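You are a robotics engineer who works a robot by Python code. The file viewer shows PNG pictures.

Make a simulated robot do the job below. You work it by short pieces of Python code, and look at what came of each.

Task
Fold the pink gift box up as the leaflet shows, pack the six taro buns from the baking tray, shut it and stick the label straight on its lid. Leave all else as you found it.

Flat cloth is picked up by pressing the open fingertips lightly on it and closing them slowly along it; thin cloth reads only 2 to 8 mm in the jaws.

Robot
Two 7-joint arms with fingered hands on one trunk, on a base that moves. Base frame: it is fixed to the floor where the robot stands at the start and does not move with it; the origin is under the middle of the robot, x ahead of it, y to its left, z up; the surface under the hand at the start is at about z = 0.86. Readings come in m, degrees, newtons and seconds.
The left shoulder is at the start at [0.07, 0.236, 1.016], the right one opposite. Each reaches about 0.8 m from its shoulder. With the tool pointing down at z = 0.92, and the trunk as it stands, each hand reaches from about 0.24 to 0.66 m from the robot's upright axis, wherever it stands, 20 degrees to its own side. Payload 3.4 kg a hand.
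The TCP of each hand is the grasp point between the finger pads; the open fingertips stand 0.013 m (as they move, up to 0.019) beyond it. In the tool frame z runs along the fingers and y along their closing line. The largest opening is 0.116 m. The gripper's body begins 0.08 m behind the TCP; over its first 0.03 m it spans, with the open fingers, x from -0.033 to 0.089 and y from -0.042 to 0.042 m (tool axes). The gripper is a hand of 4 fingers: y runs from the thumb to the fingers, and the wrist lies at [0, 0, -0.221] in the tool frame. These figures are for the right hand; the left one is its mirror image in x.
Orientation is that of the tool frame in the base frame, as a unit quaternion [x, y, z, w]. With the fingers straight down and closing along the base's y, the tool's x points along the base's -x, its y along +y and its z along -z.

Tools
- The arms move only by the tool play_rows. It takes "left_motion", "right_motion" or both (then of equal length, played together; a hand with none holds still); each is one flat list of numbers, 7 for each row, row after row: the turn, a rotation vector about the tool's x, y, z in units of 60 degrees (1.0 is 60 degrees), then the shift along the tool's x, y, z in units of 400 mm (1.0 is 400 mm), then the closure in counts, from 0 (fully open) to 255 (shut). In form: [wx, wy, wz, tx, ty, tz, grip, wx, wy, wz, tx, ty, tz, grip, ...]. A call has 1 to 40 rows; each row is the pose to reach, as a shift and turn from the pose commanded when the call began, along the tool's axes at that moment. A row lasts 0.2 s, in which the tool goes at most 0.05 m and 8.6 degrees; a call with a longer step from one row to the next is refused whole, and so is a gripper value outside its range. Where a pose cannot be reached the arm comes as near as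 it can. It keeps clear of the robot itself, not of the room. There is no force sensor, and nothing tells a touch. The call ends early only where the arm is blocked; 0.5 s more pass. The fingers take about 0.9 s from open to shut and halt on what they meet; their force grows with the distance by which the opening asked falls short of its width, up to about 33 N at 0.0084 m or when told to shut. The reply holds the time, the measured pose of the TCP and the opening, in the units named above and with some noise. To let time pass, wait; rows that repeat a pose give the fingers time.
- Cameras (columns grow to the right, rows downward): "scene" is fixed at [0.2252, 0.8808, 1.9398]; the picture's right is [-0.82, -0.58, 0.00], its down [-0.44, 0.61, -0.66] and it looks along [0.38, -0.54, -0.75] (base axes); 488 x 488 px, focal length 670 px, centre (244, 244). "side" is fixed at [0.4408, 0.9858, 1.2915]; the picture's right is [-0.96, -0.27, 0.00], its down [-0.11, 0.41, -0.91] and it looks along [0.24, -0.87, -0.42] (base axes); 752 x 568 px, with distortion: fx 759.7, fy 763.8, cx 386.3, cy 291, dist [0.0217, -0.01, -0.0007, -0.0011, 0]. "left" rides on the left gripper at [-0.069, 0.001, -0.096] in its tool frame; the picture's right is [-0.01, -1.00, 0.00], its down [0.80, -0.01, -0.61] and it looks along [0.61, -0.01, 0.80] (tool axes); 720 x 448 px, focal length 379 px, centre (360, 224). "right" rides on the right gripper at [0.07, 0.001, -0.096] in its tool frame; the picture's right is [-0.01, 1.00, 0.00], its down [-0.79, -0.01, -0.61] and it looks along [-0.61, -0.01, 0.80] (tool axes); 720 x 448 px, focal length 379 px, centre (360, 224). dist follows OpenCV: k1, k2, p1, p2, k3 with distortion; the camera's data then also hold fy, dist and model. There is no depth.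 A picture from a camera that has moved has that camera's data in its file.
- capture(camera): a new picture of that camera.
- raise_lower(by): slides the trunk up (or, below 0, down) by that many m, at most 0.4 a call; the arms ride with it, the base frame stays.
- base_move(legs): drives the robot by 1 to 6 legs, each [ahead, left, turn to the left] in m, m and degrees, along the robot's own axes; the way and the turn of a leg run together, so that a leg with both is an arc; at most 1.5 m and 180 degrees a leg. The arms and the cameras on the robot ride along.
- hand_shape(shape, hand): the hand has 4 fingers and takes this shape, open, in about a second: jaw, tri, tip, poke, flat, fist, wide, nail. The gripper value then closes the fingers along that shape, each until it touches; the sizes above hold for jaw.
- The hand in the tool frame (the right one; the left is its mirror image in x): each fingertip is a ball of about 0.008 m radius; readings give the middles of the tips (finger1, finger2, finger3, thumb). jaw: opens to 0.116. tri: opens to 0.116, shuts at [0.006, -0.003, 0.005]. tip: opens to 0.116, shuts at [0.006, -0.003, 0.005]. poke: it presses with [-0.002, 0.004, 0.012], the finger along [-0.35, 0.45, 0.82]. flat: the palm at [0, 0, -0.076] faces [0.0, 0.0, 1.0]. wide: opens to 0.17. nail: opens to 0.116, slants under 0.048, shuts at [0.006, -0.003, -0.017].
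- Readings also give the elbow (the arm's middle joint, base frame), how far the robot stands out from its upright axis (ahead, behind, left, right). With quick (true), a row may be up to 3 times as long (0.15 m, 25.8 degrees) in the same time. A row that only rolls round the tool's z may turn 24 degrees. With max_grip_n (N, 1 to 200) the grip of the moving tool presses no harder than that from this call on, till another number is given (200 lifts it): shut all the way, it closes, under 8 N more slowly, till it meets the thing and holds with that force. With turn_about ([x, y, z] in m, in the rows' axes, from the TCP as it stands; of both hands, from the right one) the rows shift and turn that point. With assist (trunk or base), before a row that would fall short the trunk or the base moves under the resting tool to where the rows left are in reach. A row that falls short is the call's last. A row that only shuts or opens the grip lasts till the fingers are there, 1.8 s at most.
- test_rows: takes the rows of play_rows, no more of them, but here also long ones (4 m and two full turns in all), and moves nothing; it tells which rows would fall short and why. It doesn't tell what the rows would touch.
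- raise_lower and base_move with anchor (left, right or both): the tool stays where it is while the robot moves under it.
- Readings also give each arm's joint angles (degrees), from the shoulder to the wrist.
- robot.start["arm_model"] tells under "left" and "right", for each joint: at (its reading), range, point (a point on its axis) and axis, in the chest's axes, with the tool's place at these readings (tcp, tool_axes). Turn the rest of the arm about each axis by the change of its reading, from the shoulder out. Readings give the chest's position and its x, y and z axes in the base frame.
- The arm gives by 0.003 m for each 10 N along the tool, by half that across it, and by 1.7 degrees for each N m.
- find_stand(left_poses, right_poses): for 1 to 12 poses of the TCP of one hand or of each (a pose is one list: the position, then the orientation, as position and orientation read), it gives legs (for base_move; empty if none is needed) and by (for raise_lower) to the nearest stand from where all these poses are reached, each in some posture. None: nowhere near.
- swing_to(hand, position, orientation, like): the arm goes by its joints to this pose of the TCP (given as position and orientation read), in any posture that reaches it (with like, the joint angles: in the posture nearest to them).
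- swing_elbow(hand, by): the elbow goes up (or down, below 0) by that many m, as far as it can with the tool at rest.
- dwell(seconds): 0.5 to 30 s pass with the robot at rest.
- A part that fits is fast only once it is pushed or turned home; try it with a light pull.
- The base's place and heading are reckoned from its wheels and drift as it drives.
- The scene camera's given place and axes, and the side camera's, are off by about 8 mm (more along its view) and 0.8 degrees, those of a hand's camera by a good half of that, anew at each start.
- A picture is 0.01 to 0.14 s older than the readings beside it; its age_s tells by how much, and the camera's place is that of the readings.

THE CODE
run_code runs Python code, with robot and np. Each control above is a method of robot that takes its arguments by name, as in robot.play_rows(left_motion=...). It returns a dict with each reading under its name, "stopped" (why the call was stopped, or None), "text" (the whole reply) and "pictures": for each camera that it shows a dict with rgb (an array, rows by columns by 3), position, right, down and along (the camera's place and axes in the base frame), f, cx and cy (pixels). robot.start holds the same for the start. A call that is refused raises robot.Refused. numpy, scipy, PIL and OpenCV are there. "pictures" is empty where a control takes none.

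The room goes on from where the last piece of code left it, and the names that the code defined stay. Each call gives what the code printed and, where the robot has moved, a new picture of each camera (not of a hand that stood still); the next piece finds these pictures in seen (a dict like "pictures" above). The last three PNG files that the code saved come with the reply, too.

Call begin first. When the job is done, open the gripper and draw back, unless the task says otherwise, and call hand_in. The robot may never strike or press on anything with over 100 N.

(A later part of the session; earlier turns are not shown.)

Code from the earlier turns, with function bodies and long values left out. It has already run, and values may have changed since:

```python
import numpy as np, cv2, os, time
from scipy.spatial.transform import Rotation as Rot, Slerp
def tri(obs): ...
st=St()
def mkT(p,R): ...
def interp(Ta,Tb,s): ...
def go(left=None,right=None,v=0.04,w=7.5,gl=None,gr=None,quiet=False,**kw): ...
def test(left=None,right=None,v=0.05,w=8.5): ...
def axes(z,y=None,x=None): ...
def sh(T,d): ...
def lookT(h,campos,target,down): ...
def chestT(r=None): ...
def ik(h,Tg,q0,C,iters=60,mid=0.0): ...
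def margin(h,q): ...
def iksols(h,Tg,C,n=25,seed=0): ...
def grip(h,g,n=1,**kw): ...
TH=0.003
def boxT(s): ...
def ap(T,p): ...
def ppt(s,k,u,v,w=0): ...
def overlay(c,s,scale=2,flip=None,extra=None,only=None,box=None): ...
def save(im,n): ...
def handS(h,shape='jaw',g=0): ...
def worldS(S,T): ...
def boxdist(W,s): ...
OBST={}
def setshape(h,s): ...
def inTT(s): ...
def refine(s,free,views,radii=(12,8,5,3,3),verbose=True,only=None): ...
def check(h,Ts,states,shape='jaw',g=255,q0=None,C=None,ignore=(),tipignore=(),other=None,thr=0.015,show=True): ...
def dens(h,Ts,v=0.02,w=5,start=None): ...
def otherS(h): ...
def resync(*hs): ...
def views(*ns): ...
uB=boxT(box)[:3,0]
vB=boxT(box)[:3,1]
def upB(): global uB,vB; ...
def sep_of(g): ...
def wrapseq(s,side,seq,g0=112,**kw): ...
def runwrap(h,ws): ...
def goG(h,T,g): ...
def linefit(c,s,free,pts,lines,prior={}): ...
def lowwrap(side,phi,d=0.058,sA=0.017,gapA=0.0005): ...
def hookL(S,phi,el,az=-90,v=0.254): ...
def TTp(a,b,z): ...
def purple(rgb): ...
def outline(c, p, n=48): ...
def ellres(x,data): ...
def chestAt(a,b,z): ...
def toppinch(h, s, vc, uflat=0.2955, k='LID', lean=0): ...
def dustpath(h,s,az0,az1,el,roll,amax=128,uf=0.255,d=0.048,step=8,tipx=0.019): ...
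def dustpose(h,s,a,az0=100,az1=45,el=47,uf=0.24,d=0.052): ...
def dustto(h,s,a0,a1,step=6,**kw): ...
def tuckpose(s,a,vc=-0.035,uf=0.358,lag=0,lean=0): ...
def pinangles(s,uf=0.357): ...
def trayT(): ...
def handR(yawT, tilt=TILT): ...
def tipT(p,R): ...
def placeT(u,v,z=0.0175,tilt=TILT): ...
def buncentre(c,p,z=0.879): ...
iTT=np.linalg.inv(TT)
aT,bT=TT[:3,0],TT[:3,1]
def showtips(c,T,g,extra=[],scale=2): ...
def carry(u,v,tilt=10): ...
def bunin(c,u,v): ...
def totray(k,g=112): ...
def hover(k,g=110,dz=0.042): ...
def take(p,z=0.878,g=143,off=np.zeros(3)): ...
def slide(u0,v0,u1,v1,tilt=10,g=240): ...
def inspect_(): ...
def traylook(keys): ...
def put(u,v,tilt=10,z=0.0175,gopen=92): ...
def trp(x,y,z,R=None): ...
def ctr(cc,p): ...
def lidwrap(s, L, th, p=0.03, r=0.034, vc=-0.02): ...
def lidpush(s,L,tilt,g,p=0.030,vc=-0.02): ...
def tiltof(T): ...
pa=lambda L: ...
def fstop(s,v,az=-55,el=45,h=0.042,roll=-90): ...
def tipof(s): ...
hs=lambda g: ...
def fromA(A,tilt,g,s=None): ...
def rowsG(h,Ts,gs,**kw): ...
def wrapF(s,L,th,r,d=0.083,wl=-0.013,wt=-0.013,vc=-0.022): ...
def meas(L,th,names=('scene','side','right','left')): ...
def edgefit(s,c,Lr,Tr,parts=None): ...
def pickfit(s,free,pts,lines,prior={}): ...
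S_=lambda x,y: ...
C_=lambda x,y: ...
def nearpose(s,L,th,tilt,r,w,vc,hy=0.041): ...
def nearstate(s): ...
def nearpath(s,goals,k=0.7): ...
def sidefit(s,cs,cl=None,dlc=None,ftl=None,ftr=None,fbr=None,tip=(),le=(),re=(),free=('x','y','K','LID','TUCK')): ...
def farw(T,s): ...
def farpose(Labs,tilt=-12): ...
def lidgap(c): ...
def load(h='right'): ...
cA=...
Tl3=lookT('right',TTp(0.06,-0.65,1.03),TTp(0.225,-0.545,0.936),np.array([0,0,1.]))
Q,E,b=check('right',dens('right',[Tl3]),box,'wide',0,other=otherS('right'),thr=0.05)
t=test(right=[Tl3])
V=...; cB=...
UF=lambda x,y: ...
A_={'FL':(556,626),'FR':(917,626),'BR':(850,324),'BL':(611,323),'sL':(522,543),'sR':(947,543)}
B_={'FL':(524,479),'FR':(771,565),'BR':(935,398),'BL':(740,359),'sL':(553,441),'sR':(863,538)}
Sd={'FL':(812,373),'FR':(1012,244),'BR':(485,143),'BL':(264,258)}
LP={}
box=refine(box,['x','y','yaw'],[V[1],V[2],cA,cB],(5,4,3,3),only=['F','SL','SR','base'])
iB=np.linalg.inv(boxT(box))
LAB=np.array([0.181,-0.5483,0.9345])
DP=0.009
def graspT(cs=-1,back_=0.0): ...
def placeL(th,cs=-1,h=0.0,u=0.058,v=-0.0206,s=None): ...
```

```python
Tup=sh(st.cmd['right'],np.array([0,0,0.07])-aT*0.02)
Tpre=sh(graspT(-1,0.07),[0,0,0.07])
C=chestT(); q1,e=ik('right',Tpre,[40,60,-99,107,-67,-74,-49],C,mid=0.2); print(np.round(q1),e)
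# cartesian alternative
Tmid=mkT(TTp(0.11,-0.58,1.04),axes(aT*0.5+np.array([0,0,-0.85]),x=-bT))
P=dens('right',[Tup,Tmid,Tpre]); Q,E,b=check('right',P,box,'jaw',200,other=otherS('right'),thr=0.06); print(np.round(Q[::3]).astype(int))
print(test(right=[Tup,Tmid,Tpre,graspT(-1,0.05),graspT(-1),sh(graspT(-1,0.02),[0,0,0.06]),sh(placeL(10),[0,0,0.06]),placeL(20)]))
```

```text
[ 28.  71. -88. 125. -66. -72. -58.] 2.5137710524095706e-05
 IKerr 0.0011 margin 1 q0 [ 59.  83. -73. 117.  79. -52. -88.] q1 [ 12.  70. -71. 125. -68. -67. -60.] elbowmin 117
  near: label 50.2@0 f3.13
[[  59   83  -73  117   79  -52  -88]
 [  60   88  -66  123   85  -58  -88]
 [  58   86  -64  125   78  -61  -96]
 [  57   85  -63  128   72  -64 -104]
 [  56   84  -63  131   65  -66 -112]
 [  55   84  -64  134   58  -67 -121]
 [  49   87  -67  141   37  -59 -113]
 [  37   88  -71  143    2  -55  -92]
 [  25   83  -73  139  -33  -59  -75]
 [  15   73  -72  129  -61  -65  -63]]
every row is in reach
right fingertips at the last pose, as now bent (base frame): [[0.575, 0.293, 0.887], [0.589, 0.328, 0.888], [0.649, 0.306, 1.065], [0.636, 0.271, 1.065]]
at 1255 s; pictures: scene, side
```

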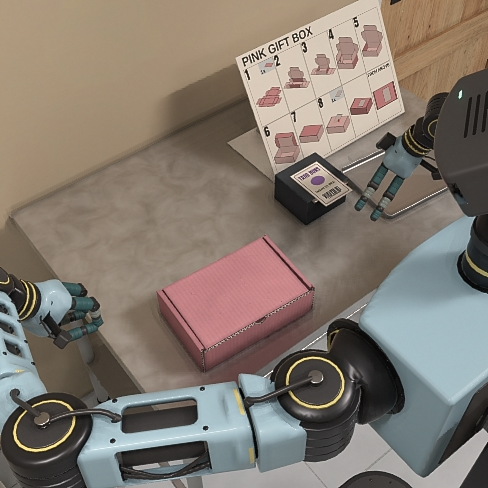

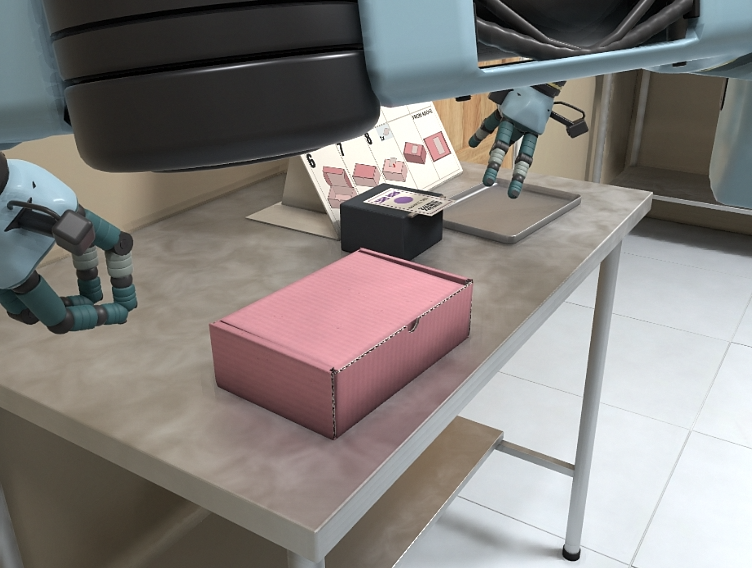

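```python
r=go(right=Tup,v=0.03)
setshape('right','jaw'); grip('right',215,n=3,max_grip_n=12)
Tmid=mkT(TTp(0.16,-0.60,1.03),axes(aT*0.5+np.array([0,0,-0.85]),x=-bT))
Tpre=sh(graspT(-1,0.05),[0,0,0.06])
P=dens('right',[Tmid,Tpre,graspT(-1,0.035)]); Q,E,b=check('right',P,box,'jaw',215,other=otherS('right'),thr=0.06)
t=test(right=[Tmid,Tpre,graspT(-1,0.035)]); print(t[:60])
if t.startswith('every') and min(b[k][0] for k in ('label','disp','tray','table'))>0.012:
    r=go(right=[Tmid,Tpre],v=0.03,w=6)
    if not r['bad']:
        r=go(right=graspT(-1,0.035),v=0.015); resync('right')
```

```text
right p [ 0.566  -0.054   1.0484] err mm [-2.3 -0.8 -0.4] deg 0.3 gap 0.1697 q [63.6, 88.8, -70.1, 123.6, 84.5, -57.8, -87.8]
 IKerr 0.0000 margin 9 q0 [ 63.  87. -69. 122.  83. -59. -91.] q1 [ 10.  57. -67. 105. -76. -61. -53.] elbowmin 105
  near: label 22.2@28 f4.13, table 23.2@28 f1.6, disp 49.0@28 f1.13, tray 58.8@28 f1.5
every row is in reach
right fingertips at the last pose, as 
right p [ 0.593  -0.0084  0.9959] err mm [-2.2  0.7  1.4] deg 0.3 gap 0.017 q [35.6, 68.7, -94.5, 121.3, -63.7, -72.3, -56.2]
right p [ 0.6066 -0.0112  0.9338] err mm [-3.   2.1 -0.7] deg 0.3 gap 0.017 q [32.6, 59.2, -94.8, 105.9, -67.5, -72.2, -49.5]
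resync right [-1.9  2.8  0. ] 0.33
at 1266 s; pictures: scene, right, side
```

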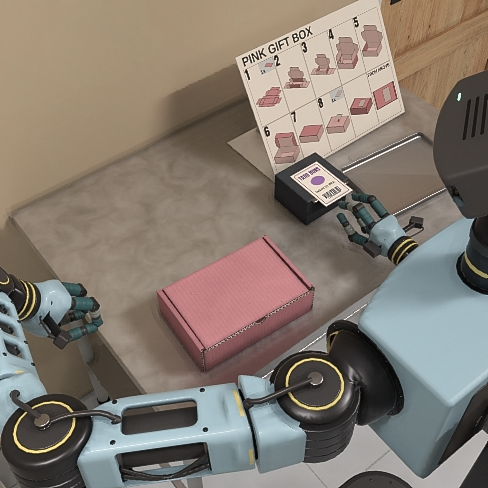

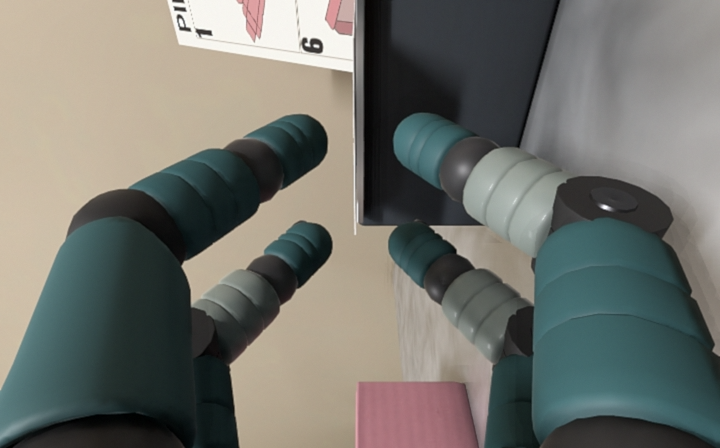

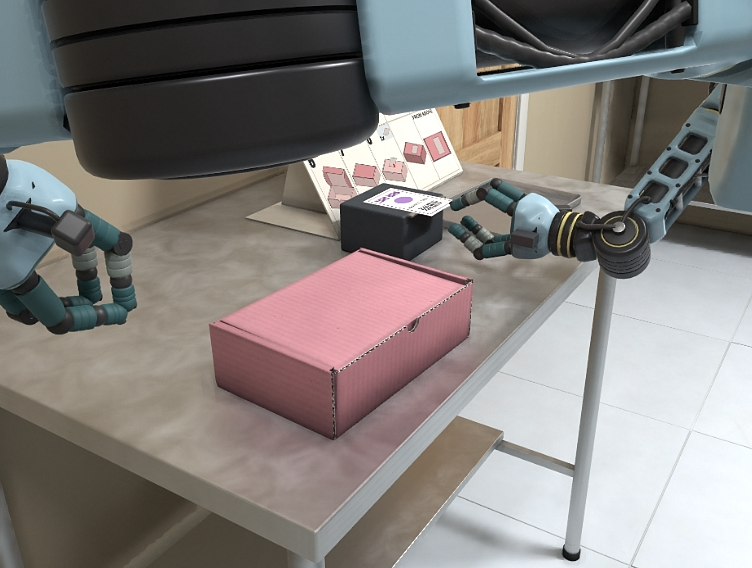

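```python
G0=sh(graspT(-1),[0,0,0.0013])
r=go(right=sh(G0,-aT*0.012),v=0.006); resync('right')
r=go(right=G0,v=0.003); resync('right')
V=views('right','scene','side')
print(np.round(ap(iTT@st.cmd['right'],np.array(st.last['right_fingertips'])),4))
save(cv2.resize(V[0]['rgb'][60:300,260:460],None,fx=4,fy=4,interpolation=cv2.INTER_CUBIC),'a.png')
save(cv2.resize(V[1]['rgb'][150:250,280:390],None,fx=8,fy=8,interpolation=cv2.INTER_CUBIC),'b.png')
save(cv2.resize(V[2]['rgb'][160:270,350:500],None,fx=7,fy=7,interpolation=cv2.INTER_CUBIC),'c.png')
```

```text
right p [ 0.6304 -0.0214  0.9355] err mm [-1.2 -1.6 -0.3] deg 0.2 gap 0.017 q [36.2, 57.7, -95.3, 102.3, -65.7, -69.3, -47.8]
resync right [ 1.2 -1.6  1.6] 0.21
right p [ 0.6403 -0.0235  0.9337] err mm [-2.9 -0.4 -2.1] deg 0.2 gap 0.017 q [36.7, 56.5, -94.7, 100.4, -65.3, -68.1, -47.4]
resync right [-1.5  0.7 -0.9] 0.26
[[ 0.1888 -0.5668  0.9182]
 [ 0.1882 -0.5284  0.9189]
 [ 0.1883 -0.5284  0.9524]
 [ 0.1882 -0.5662  0.9519]]
at 1269 s; pictures: scene, right, side, a.png, b.png, c.png
```

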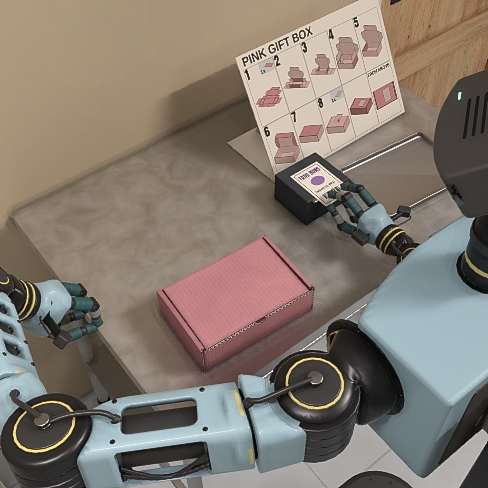

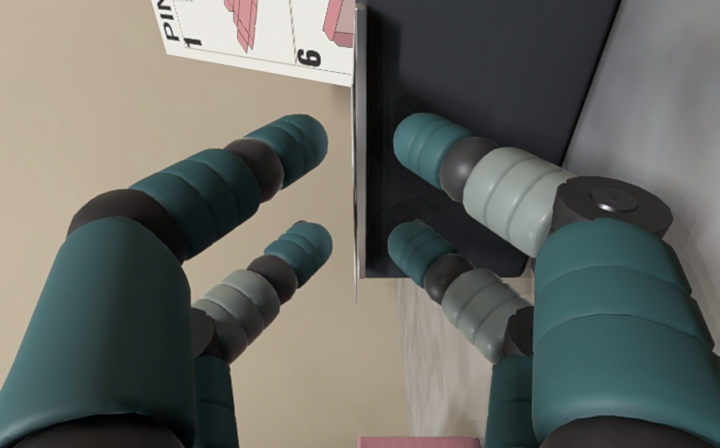

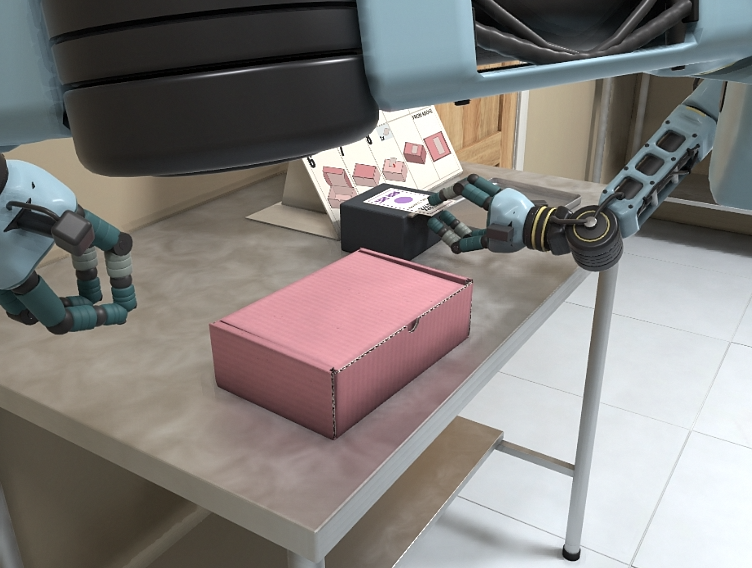

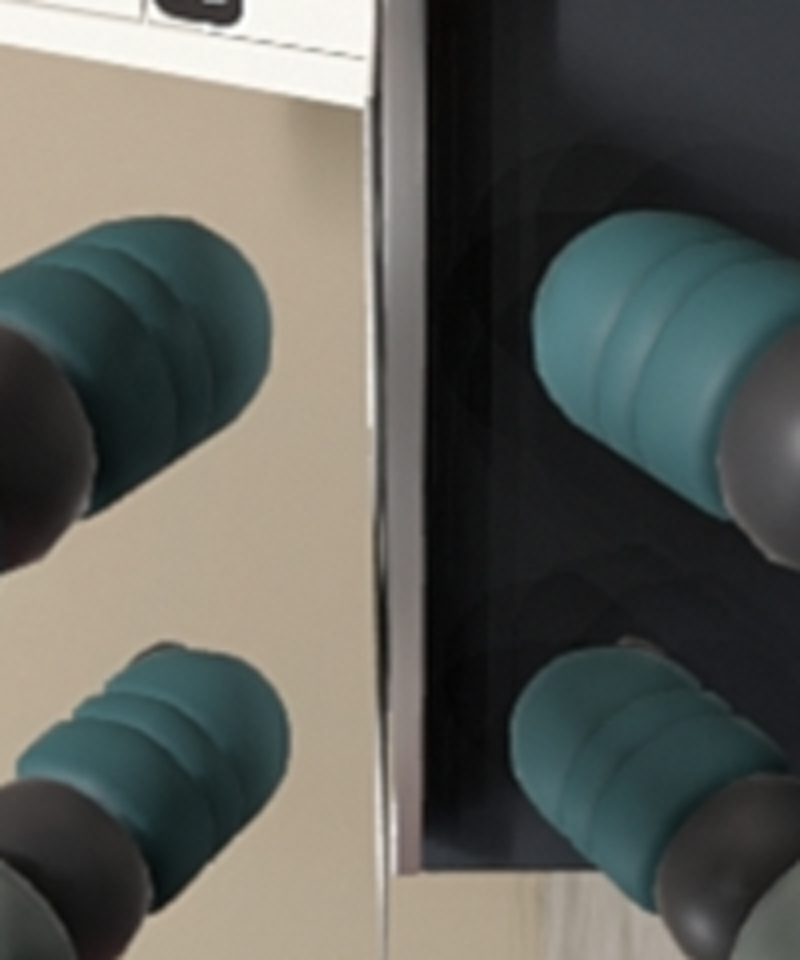

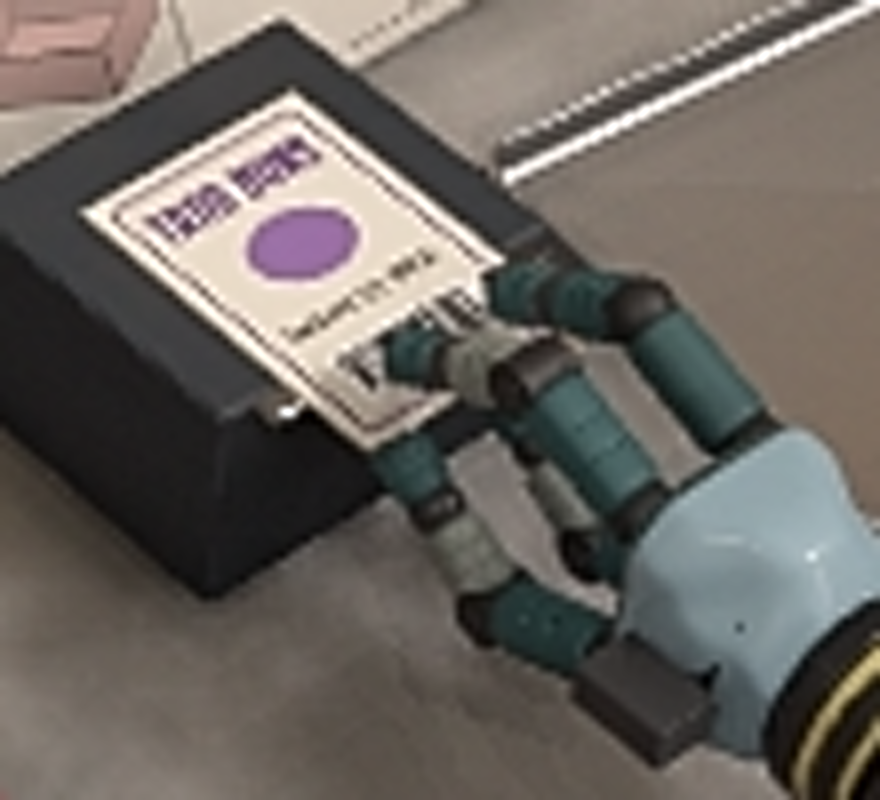

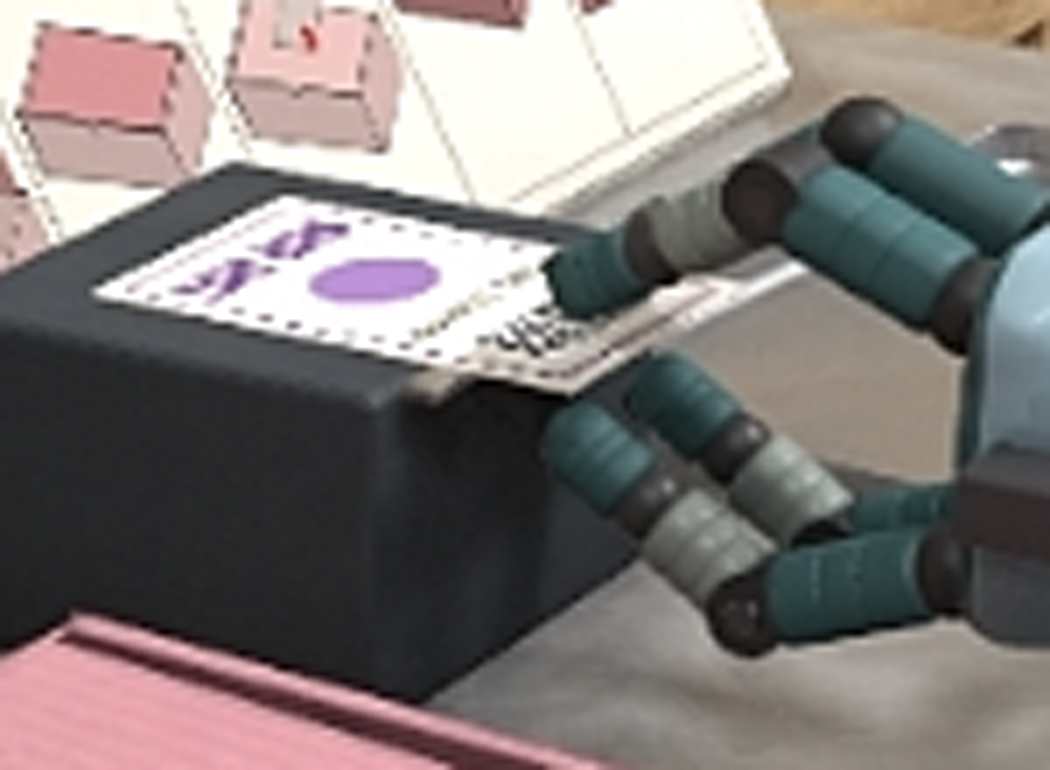

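```python
r=go(right=sh(st.cmd['right'],np.array([0,0,0.0018])+aT*0.003),v=0.002); resync('right')
c=views('right')[0]
save(cv2.resize(c['rgb'][60:300,260:460],None,fx=4,fy=4,interpolation=cv2.INTER_CUBIC),'a.png')
print(np.round(ap(iTT@st.cmd['right'],np.array(st.last['right_fingertips'])),4))
r=grip('right',255,n=2,max_grip_n=7)
print(r['right_finger_gap'],r['right_fingertips'])
V=views('right','scene','side')
save(cv2.resize(V[0]['rgb'][60:300,260:460],None,fx=4,fy=4,interpolation=cv2.INTER_CUBIC),'b.png')
save(cv2.resize(V[2]['rgb'][160:270,350:500],None,fx=7,fy=7,interpolation=cv2.INTER_CUBIC),'c.png')
```

```text
right p [ 0.6423 -0.0245  0.9346] err mm [-2.2 -1.2 -2.1] deg 0.2 gap 0.017 q [36.9, 56.4, -94.5, 100.2, -65.0, -67.8, -47.6]
resync right [-0.1  0.1 -0.6] 0.16
[[ 0.1917 -0.5667  0.9195]
 [ 0.1911 -0.5283  0.92  ]
 [ 0.1912 -0.5282  0.9535]
 [ 0.1911 -0.566   0.9531]]
0.0 [[0.0185, 0.0058, 0.0035], [-0.0189, 0.0057, 0.0043], [-0.0187, -0.0058, 0.0053], [0.0177, -0.0057, 0.0047]]
at 1272 s; pictures: scene, right, side, a.png, b.png, c.png
```

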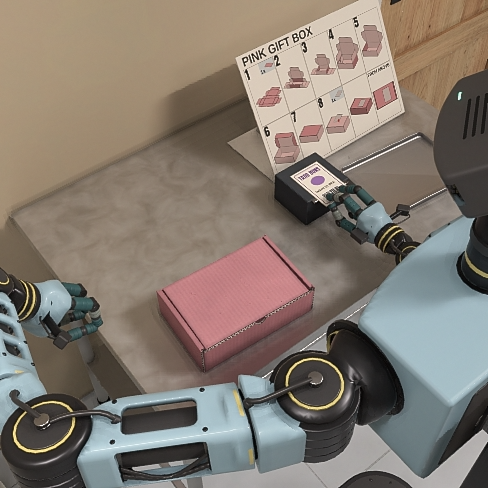

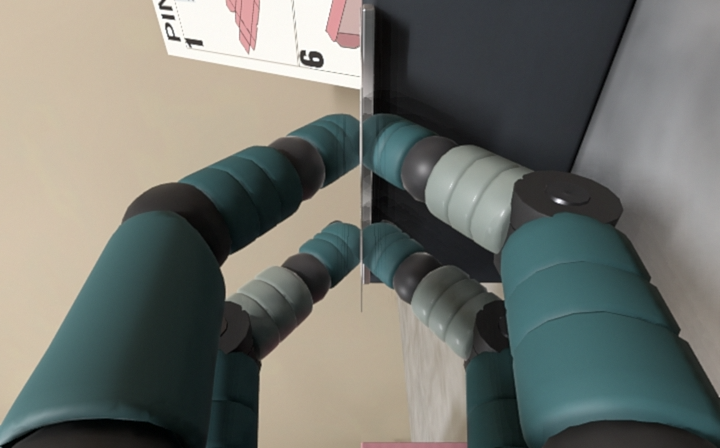

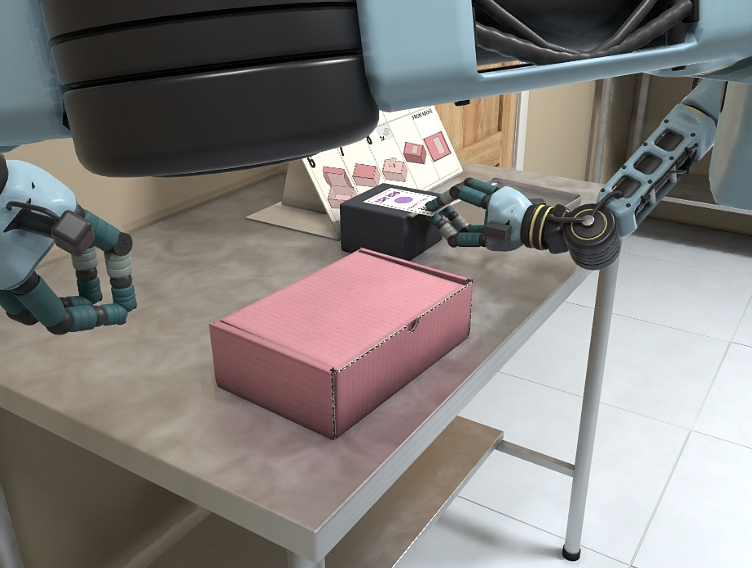

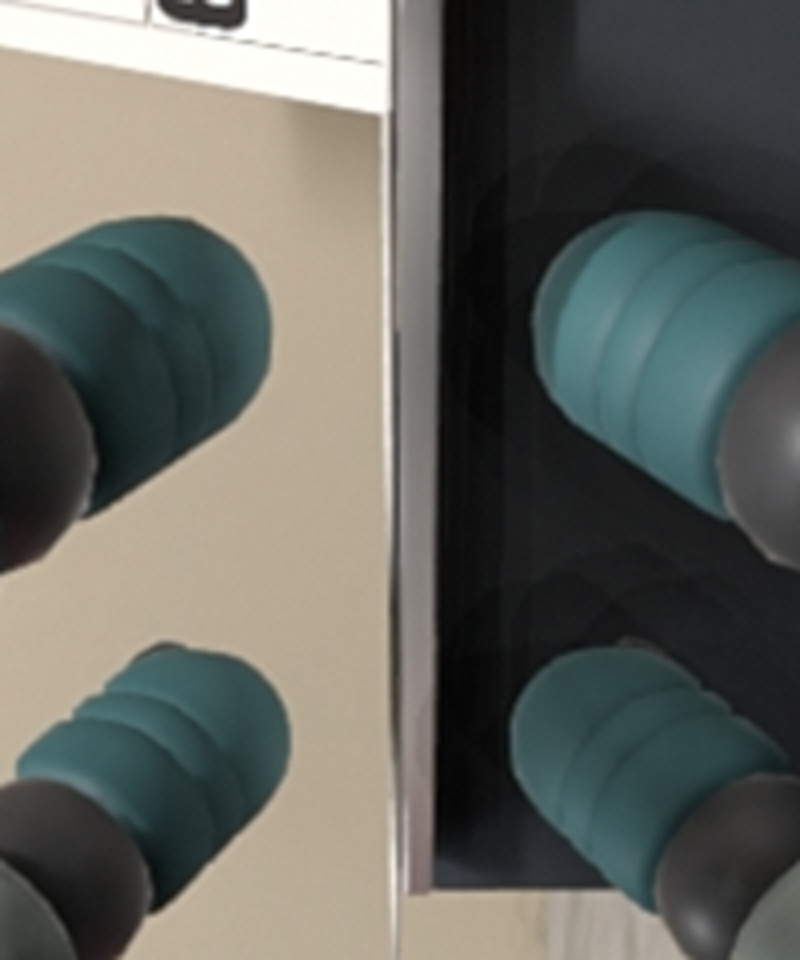

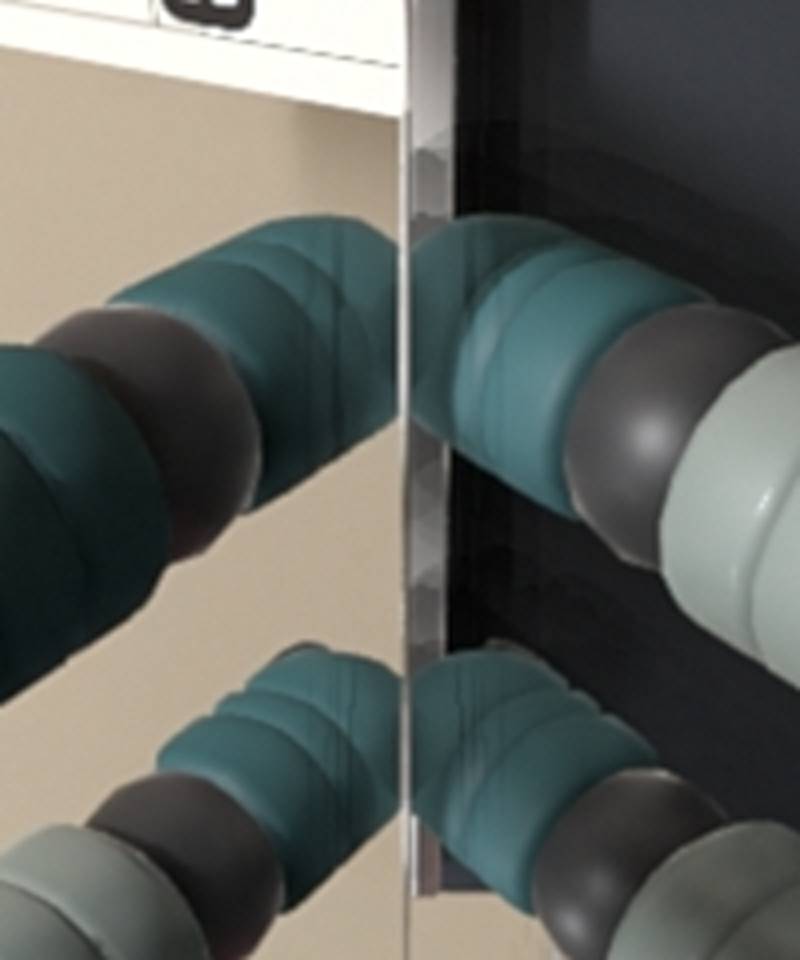

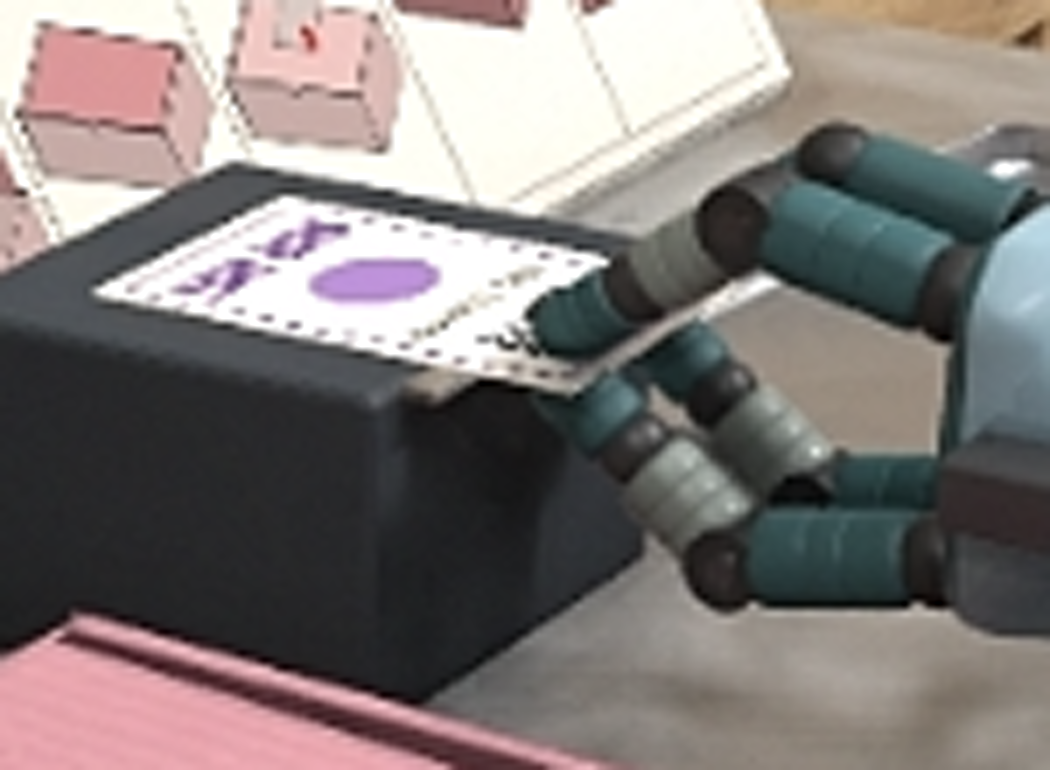

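```python
grip('right',255,n=2,max_grip_n=14)
G0=st.cmd['right'].copy()
def rotabout(T,p,axis,deg):
    R=Rot.from_rotvec(np.array(axis)*np.radians(deg)).as_matrix(); return mkT(p-R@p,R)@T
pf=TTp(0.296,-0.5483,0.9345)
Ts=[sh(rotabout(G0,pf,bT,d),np.array([0,0,0.0003*d])-aT*0.0002*d) for d in (1,2,3,4,5)]
print([np.round(ap(iTT,ap(T,[0,0,0.005])),4).tolist() for T in Ts])
r=go(right=Ts,v=0.002,w=1)
V=views('right','scene','side')
print(st.last['right_fingertips'])
save(cv2.resize(V[2]['rgb'][160:270,330:500],None,fx=7,fy=7,interpolation=cv2.INTER_CUBIC),'c.png')
```

```text
[[0.1911, -0.5479, 0.9382], [0.191, -0.5479, 0.9403], [0.1909, -0.5479, 0.9425], [0.1908, -0.5479, 0.9446], [0.1908, -0.5479, 0.9467]]
right p [ 0.6444 -0.0218  0.9462] err mm [ 0.3  1.2 -0.9] deg 0.3 gap 0.0 q [38.6, 60.1, -93.3, 106.9, -57.8, -64.0, -53.8]
[[0.0185, 0.0058, 0.0035], [-0.0189, 0.0057, 0.0043], [-0.0196, -0.0055, 0.0044], [0.0184, -0.0054, 0.004]]
at 1276 s; pictures: scene, right, side, c.png
```

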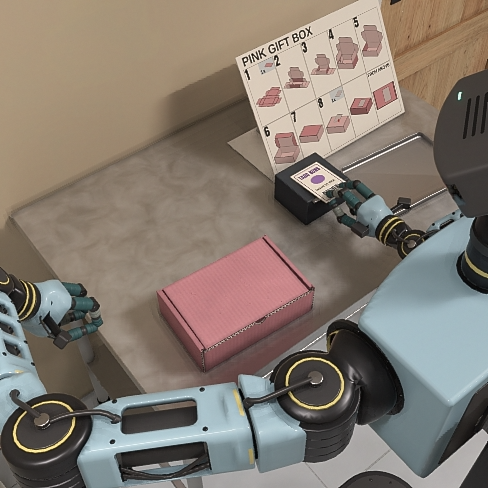

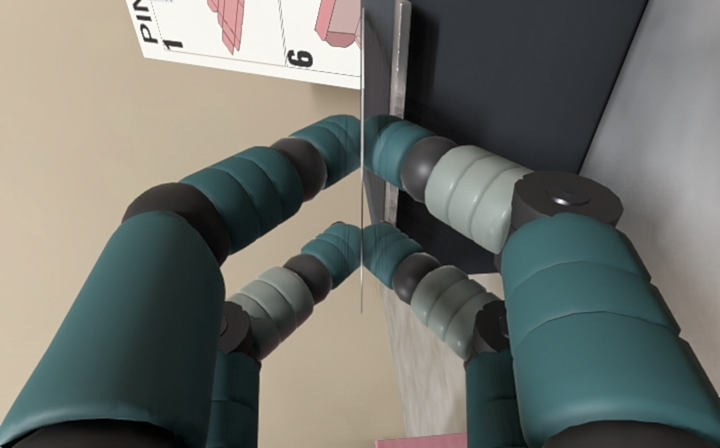

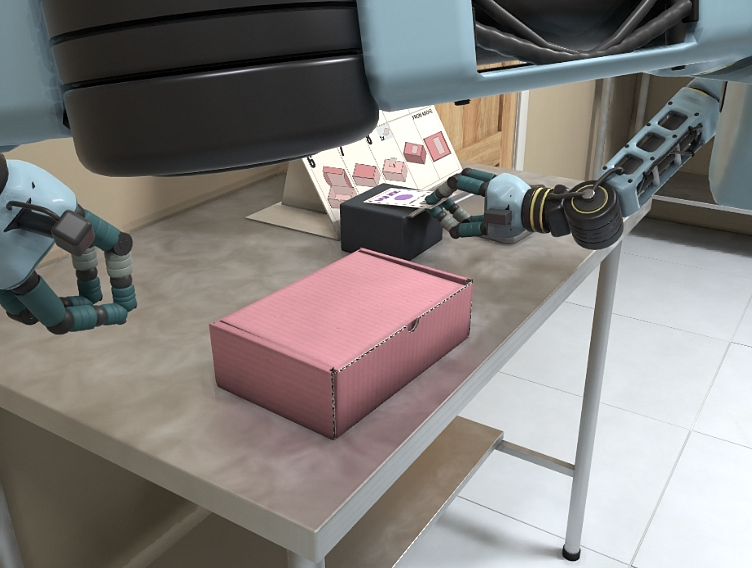

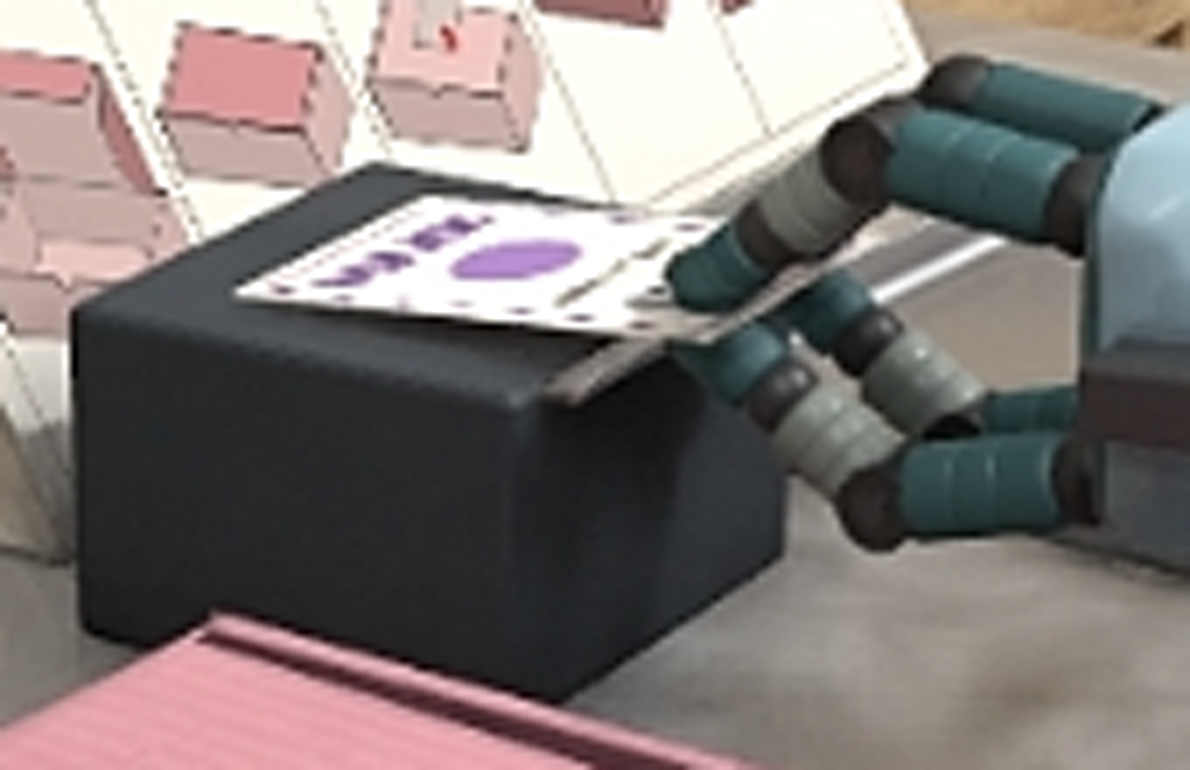

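```python
T1=sh(st.cmd['right'],np.array([0,0,0.02])-aT*0.006); T2=sh(G0,np.array([0,0,0.07])-aT*0.02)
r=go(right=[T1,T2],v=0.005,w=1)
V=views('right','scene','side')
print(st.last['right_fingertips'])
save(cv2.resize(V[2]['rgb'][110:270,330:520],None,fx=6,fy=6,interpolation=cv2.INTER_CUBIC),'c.png')
```

```text
right p [ 0.6251 -0.0175  1.0048] err mm [-0.2  0.  -1.3] deg 0.4 gap 0.0 q [38.5, 66.8, -91.7, 118.2, -59.9, -68.0, -57.1]
[[0.0185, 0.0058, 0.0035], [-0.0189, 0.0057, 0.0043], [-0.0196, -0.0055, 0.0044], [0.0184, -0.0054, 0.004]]
at 1279 s; pictures: scene, right, side, c.png
```

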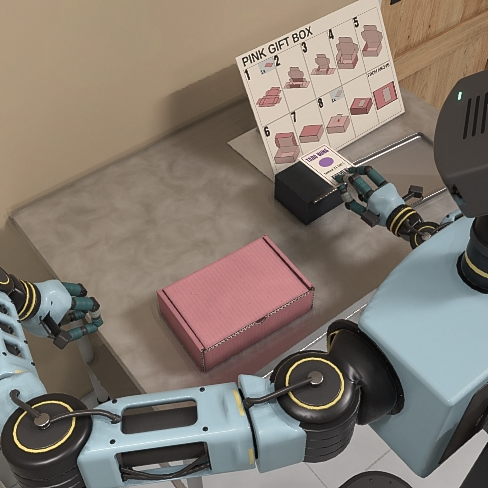

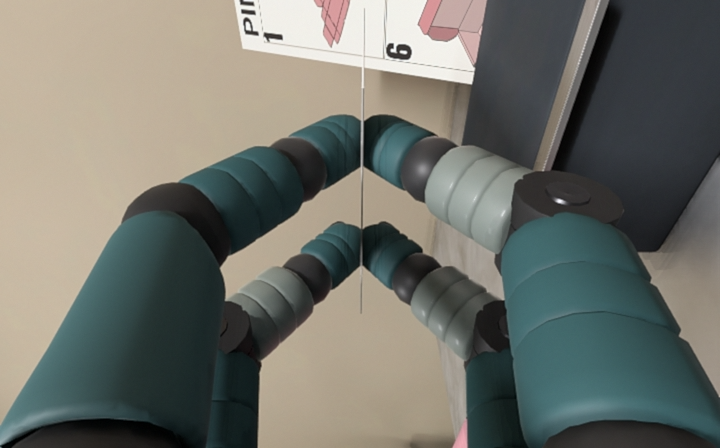

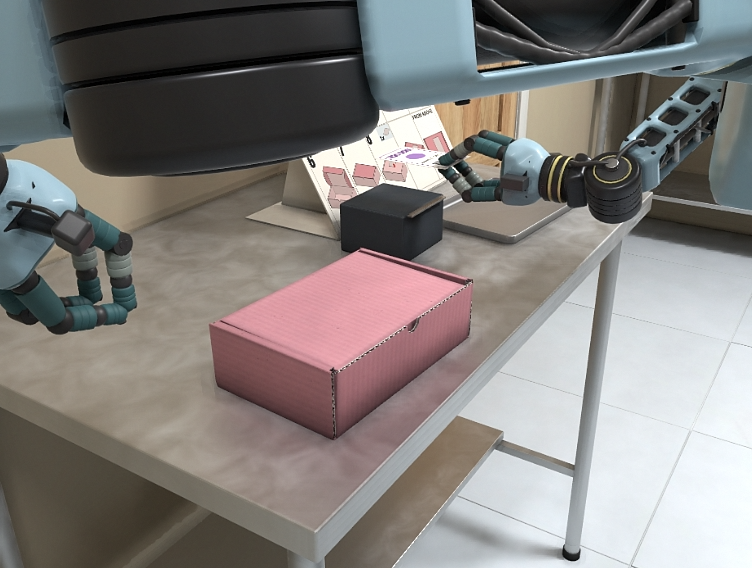

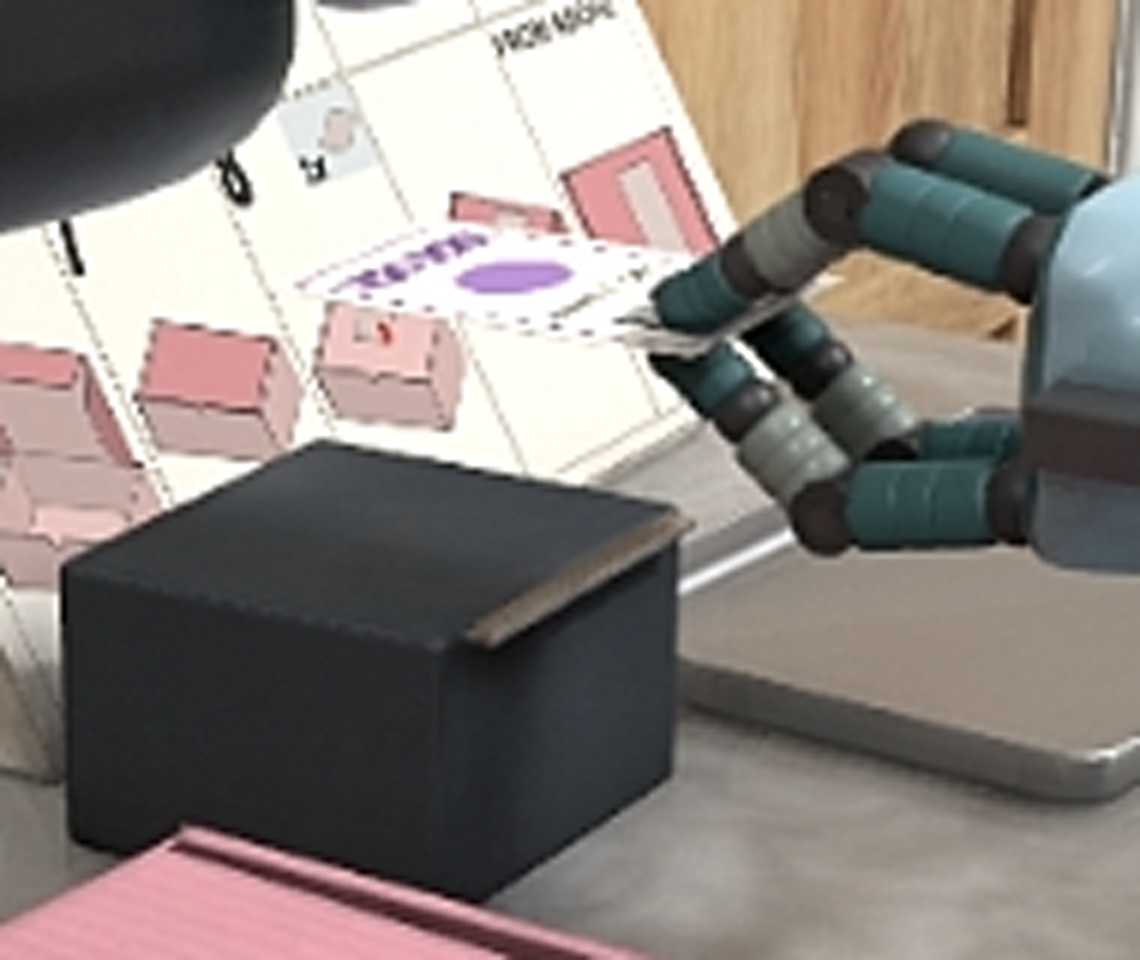

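```python
OBST_label=OBST.pop('label',None)
DP=0.0095
H1=sh(placeL(8),[0,0,0.07]); H2=placeL(20,h=0.03)
Tm=interp(st.cmd['right'],H1,0.5); Tm[:3,3]+=aT*0.0
P=dens('right',[H1,H2,placeL(20)]); Q,E,b=check('right',P,box,'jaw',255,other=otherS('right'),thr=0.06)
t=test(right=[H1,H2,placeL(20),sh(placeL(20),-uB*0.03)]); print(t[:200])
if t.startswith('every'):
    r=go(right=[H1,H2],v=0.02,w=4); resync('right')
```

```text
IKerr 0.0000 margin 21 q0 [ 34.  65. -87. 120. -59. -68. -62.] q1 [   0.    2.  -67.  105.  -64.  -77. -109.] elbowmin 105
  near: chest -5.8@18 , F 7.1@20 f1.6, LID 12.5@20 f1.6, TUCK 13.3@20 f1.6, PR 36.3@8 f2.6, SR 37.7@8 f2.6, IR 38.4@8 f2.6, FR 42.5@8 f2.6, DR 43.1@9 f2.6
every row is in reach
right fingertips at the last pose, as now bent (base frame): [[0.594, 0.285, 0.963], [0.607, 0.321, 0.963], [0.611, 0.319, 0.974], [0.598, 0.285, 0.974]]
right p [0.626  0.2941 0.9997] err mm [ 0.2  0.2 -1.5] deg 0.5 gap 0.0 q [28.9, 8.2, -87.4, 109.8, -41.8, -100.6, -98.5]
resync right [1.  1.  0.6] 0.40
at 1285 s; pictures: scene, right, side
```

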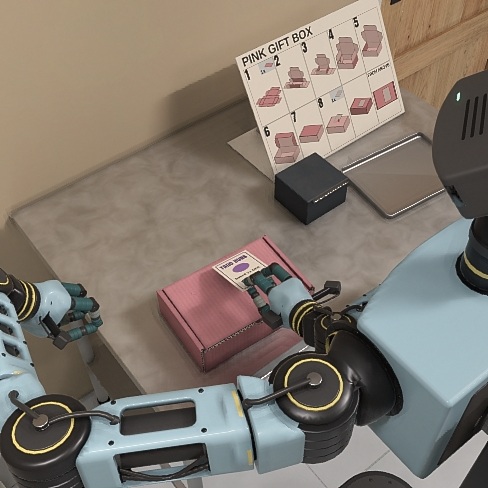

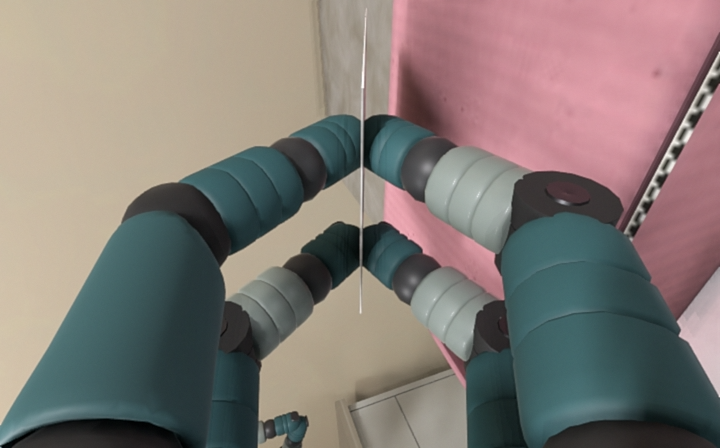

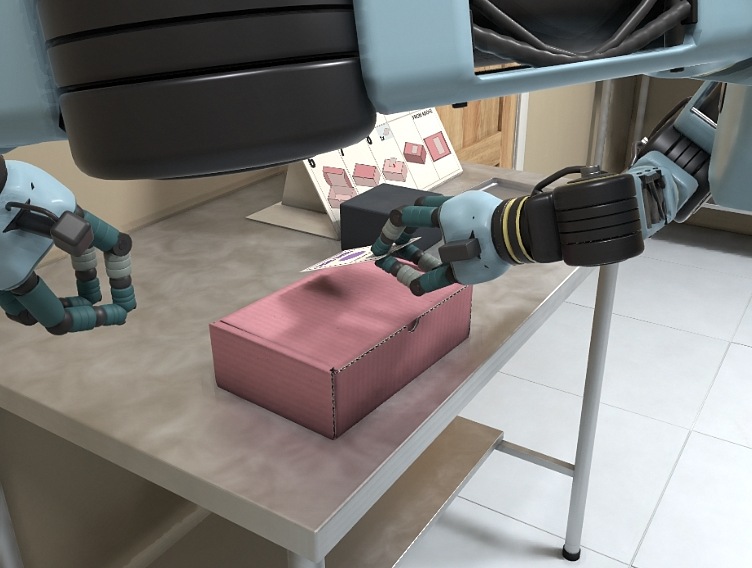

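```python
setshape('left','wide')
Bp=lambda u,v,z: ap(boxT(box),[u,v,z])
cands=[]
for cp,dn in (((0.04,0.05,0.33),vB),((0.04,0.08,0.32),vB),((0.04,0.12,0.30),-vB),((0.05,0.10,0.31),-vB)):
    T=lookT('left',Bp(*cp),Bp(0.01,0.0,0.08),dn); print(cp,np.round(ap(iB,T[:3,3]),3),np.round(iB[:3,:3]@T[:3,2],2))
    Tm=sh(interp(st.cmd['left'],T,0.5),[0,0,0.03])
    Q,E,b=check('left',dens('left',[Tm,T]),box,'wide',0,other=otherS('left'),thr=0.09); t=test(left=[Tm,T]); print(t[:80]); cands.append((Tm,T))
```

```text
(0.04, 0.05, 0.33) [0.026 0.022 0.212] [-0.09 -0.74 -0.66]
 IKerr 0.0000 margin 31 q0 [ 82.  68. -90.  79. 124. -76. -80.] q1 [ 58.  44. -56.  90. 110. -77.  35.] elbowmin 79
  near: other 39.7@19 
every row is in reach
left fingertips at the last pose, as now bent (base frame)
(0.04, 0.08, 0.32) [0.026 0.038 0.206] [-0.08 -0.82 -0.57]
 IKerr 0.0000 margin 29 q0 [ 81.  67. -90.  79. 124. -77. -80.] q1 [ 49.  44. -48.  88. 113. -77.  28.] elbowmin 79
  near: other 48.4@19 
every row is in reach
left fingertips at the last pose, as now bent (base frame)
(0.04, 0.12, 0.3) [0.025 0.065 0.191] [-0.12  0.15 -0.98]
 IKerr 0.0000 margin 20 q0 [ 82.  67. -90.  79. 122. -78. -88.] q1 [  96.   26. -100.   85.   97.  -94. -127.] elbowmin 79
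  near: other 37.6@21 
every row is in reach
left fingertips at the last pose, as now bent (base frame)
(0.05, 0.1, 0.31) [0.03  0.056 0.198] [-0.16  0.24 -0.96]
 IKerr 0.0000 margin 17 q0 [ 82.  67. -90.  78. 122. -78. -88.] q1 [  98.   19. -103.   78.   99.  -98. -128.] elbowmin 78
  near: other 35.4@21 
every row is in reach
left fingertips at the last pose, as now bent (base frame)
at 1285 s; pictures: scene, left, side
```

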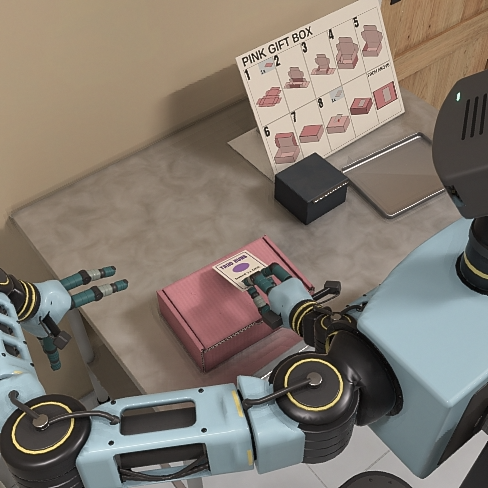

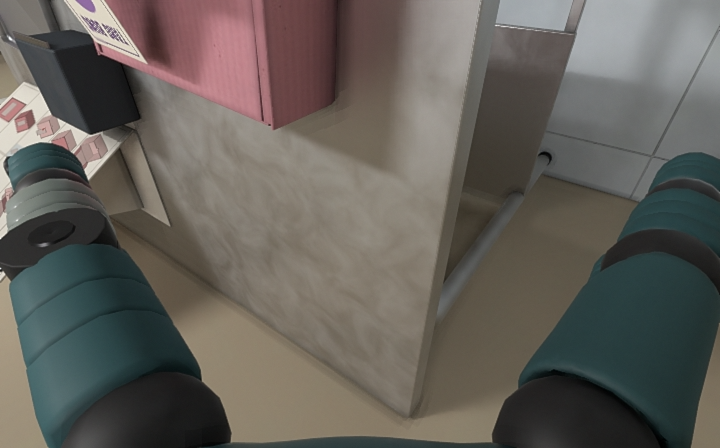

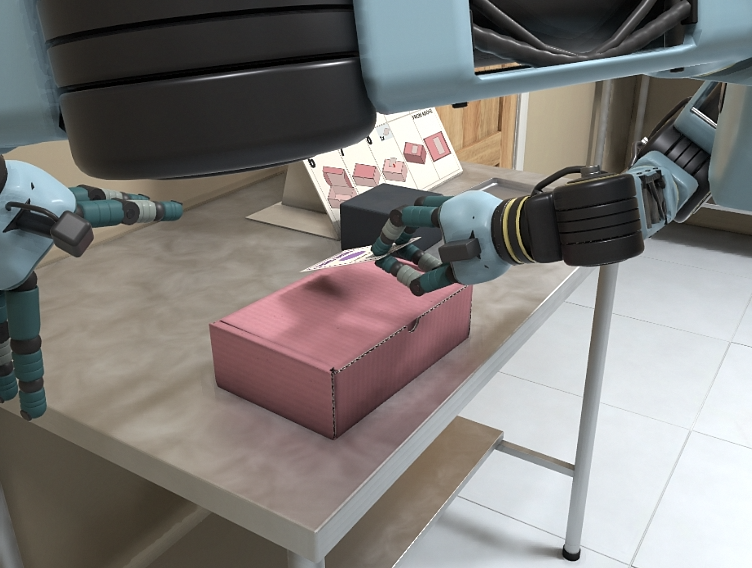

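```python
Tm,T=cands[2]
r=go(left=[Tm,T],v=0.025,w=6); resync('left')
V=views('left','scene','side','right')
save(cv2.resize(V[0]['rgb'][::-1,::-1],None,fx=2,fy=2,interpolation=cv2.INTER_CUBIC),'a.png')
save(overlay(V[0],box,2),'b.png')
```

```text
left p [0.7236 0.348  1.0556] err mm [ 0.2 -1.1  2.4] deg 0.2 gap 0.1687 q [98.4, 25.6, -103.1, 85.0, 99.2, -92.5, -127.1]
resync left [ 1.  -1.4  1.2] 0.26
at 1290 s; pictures: scene, left, side, a.png, b.png
```

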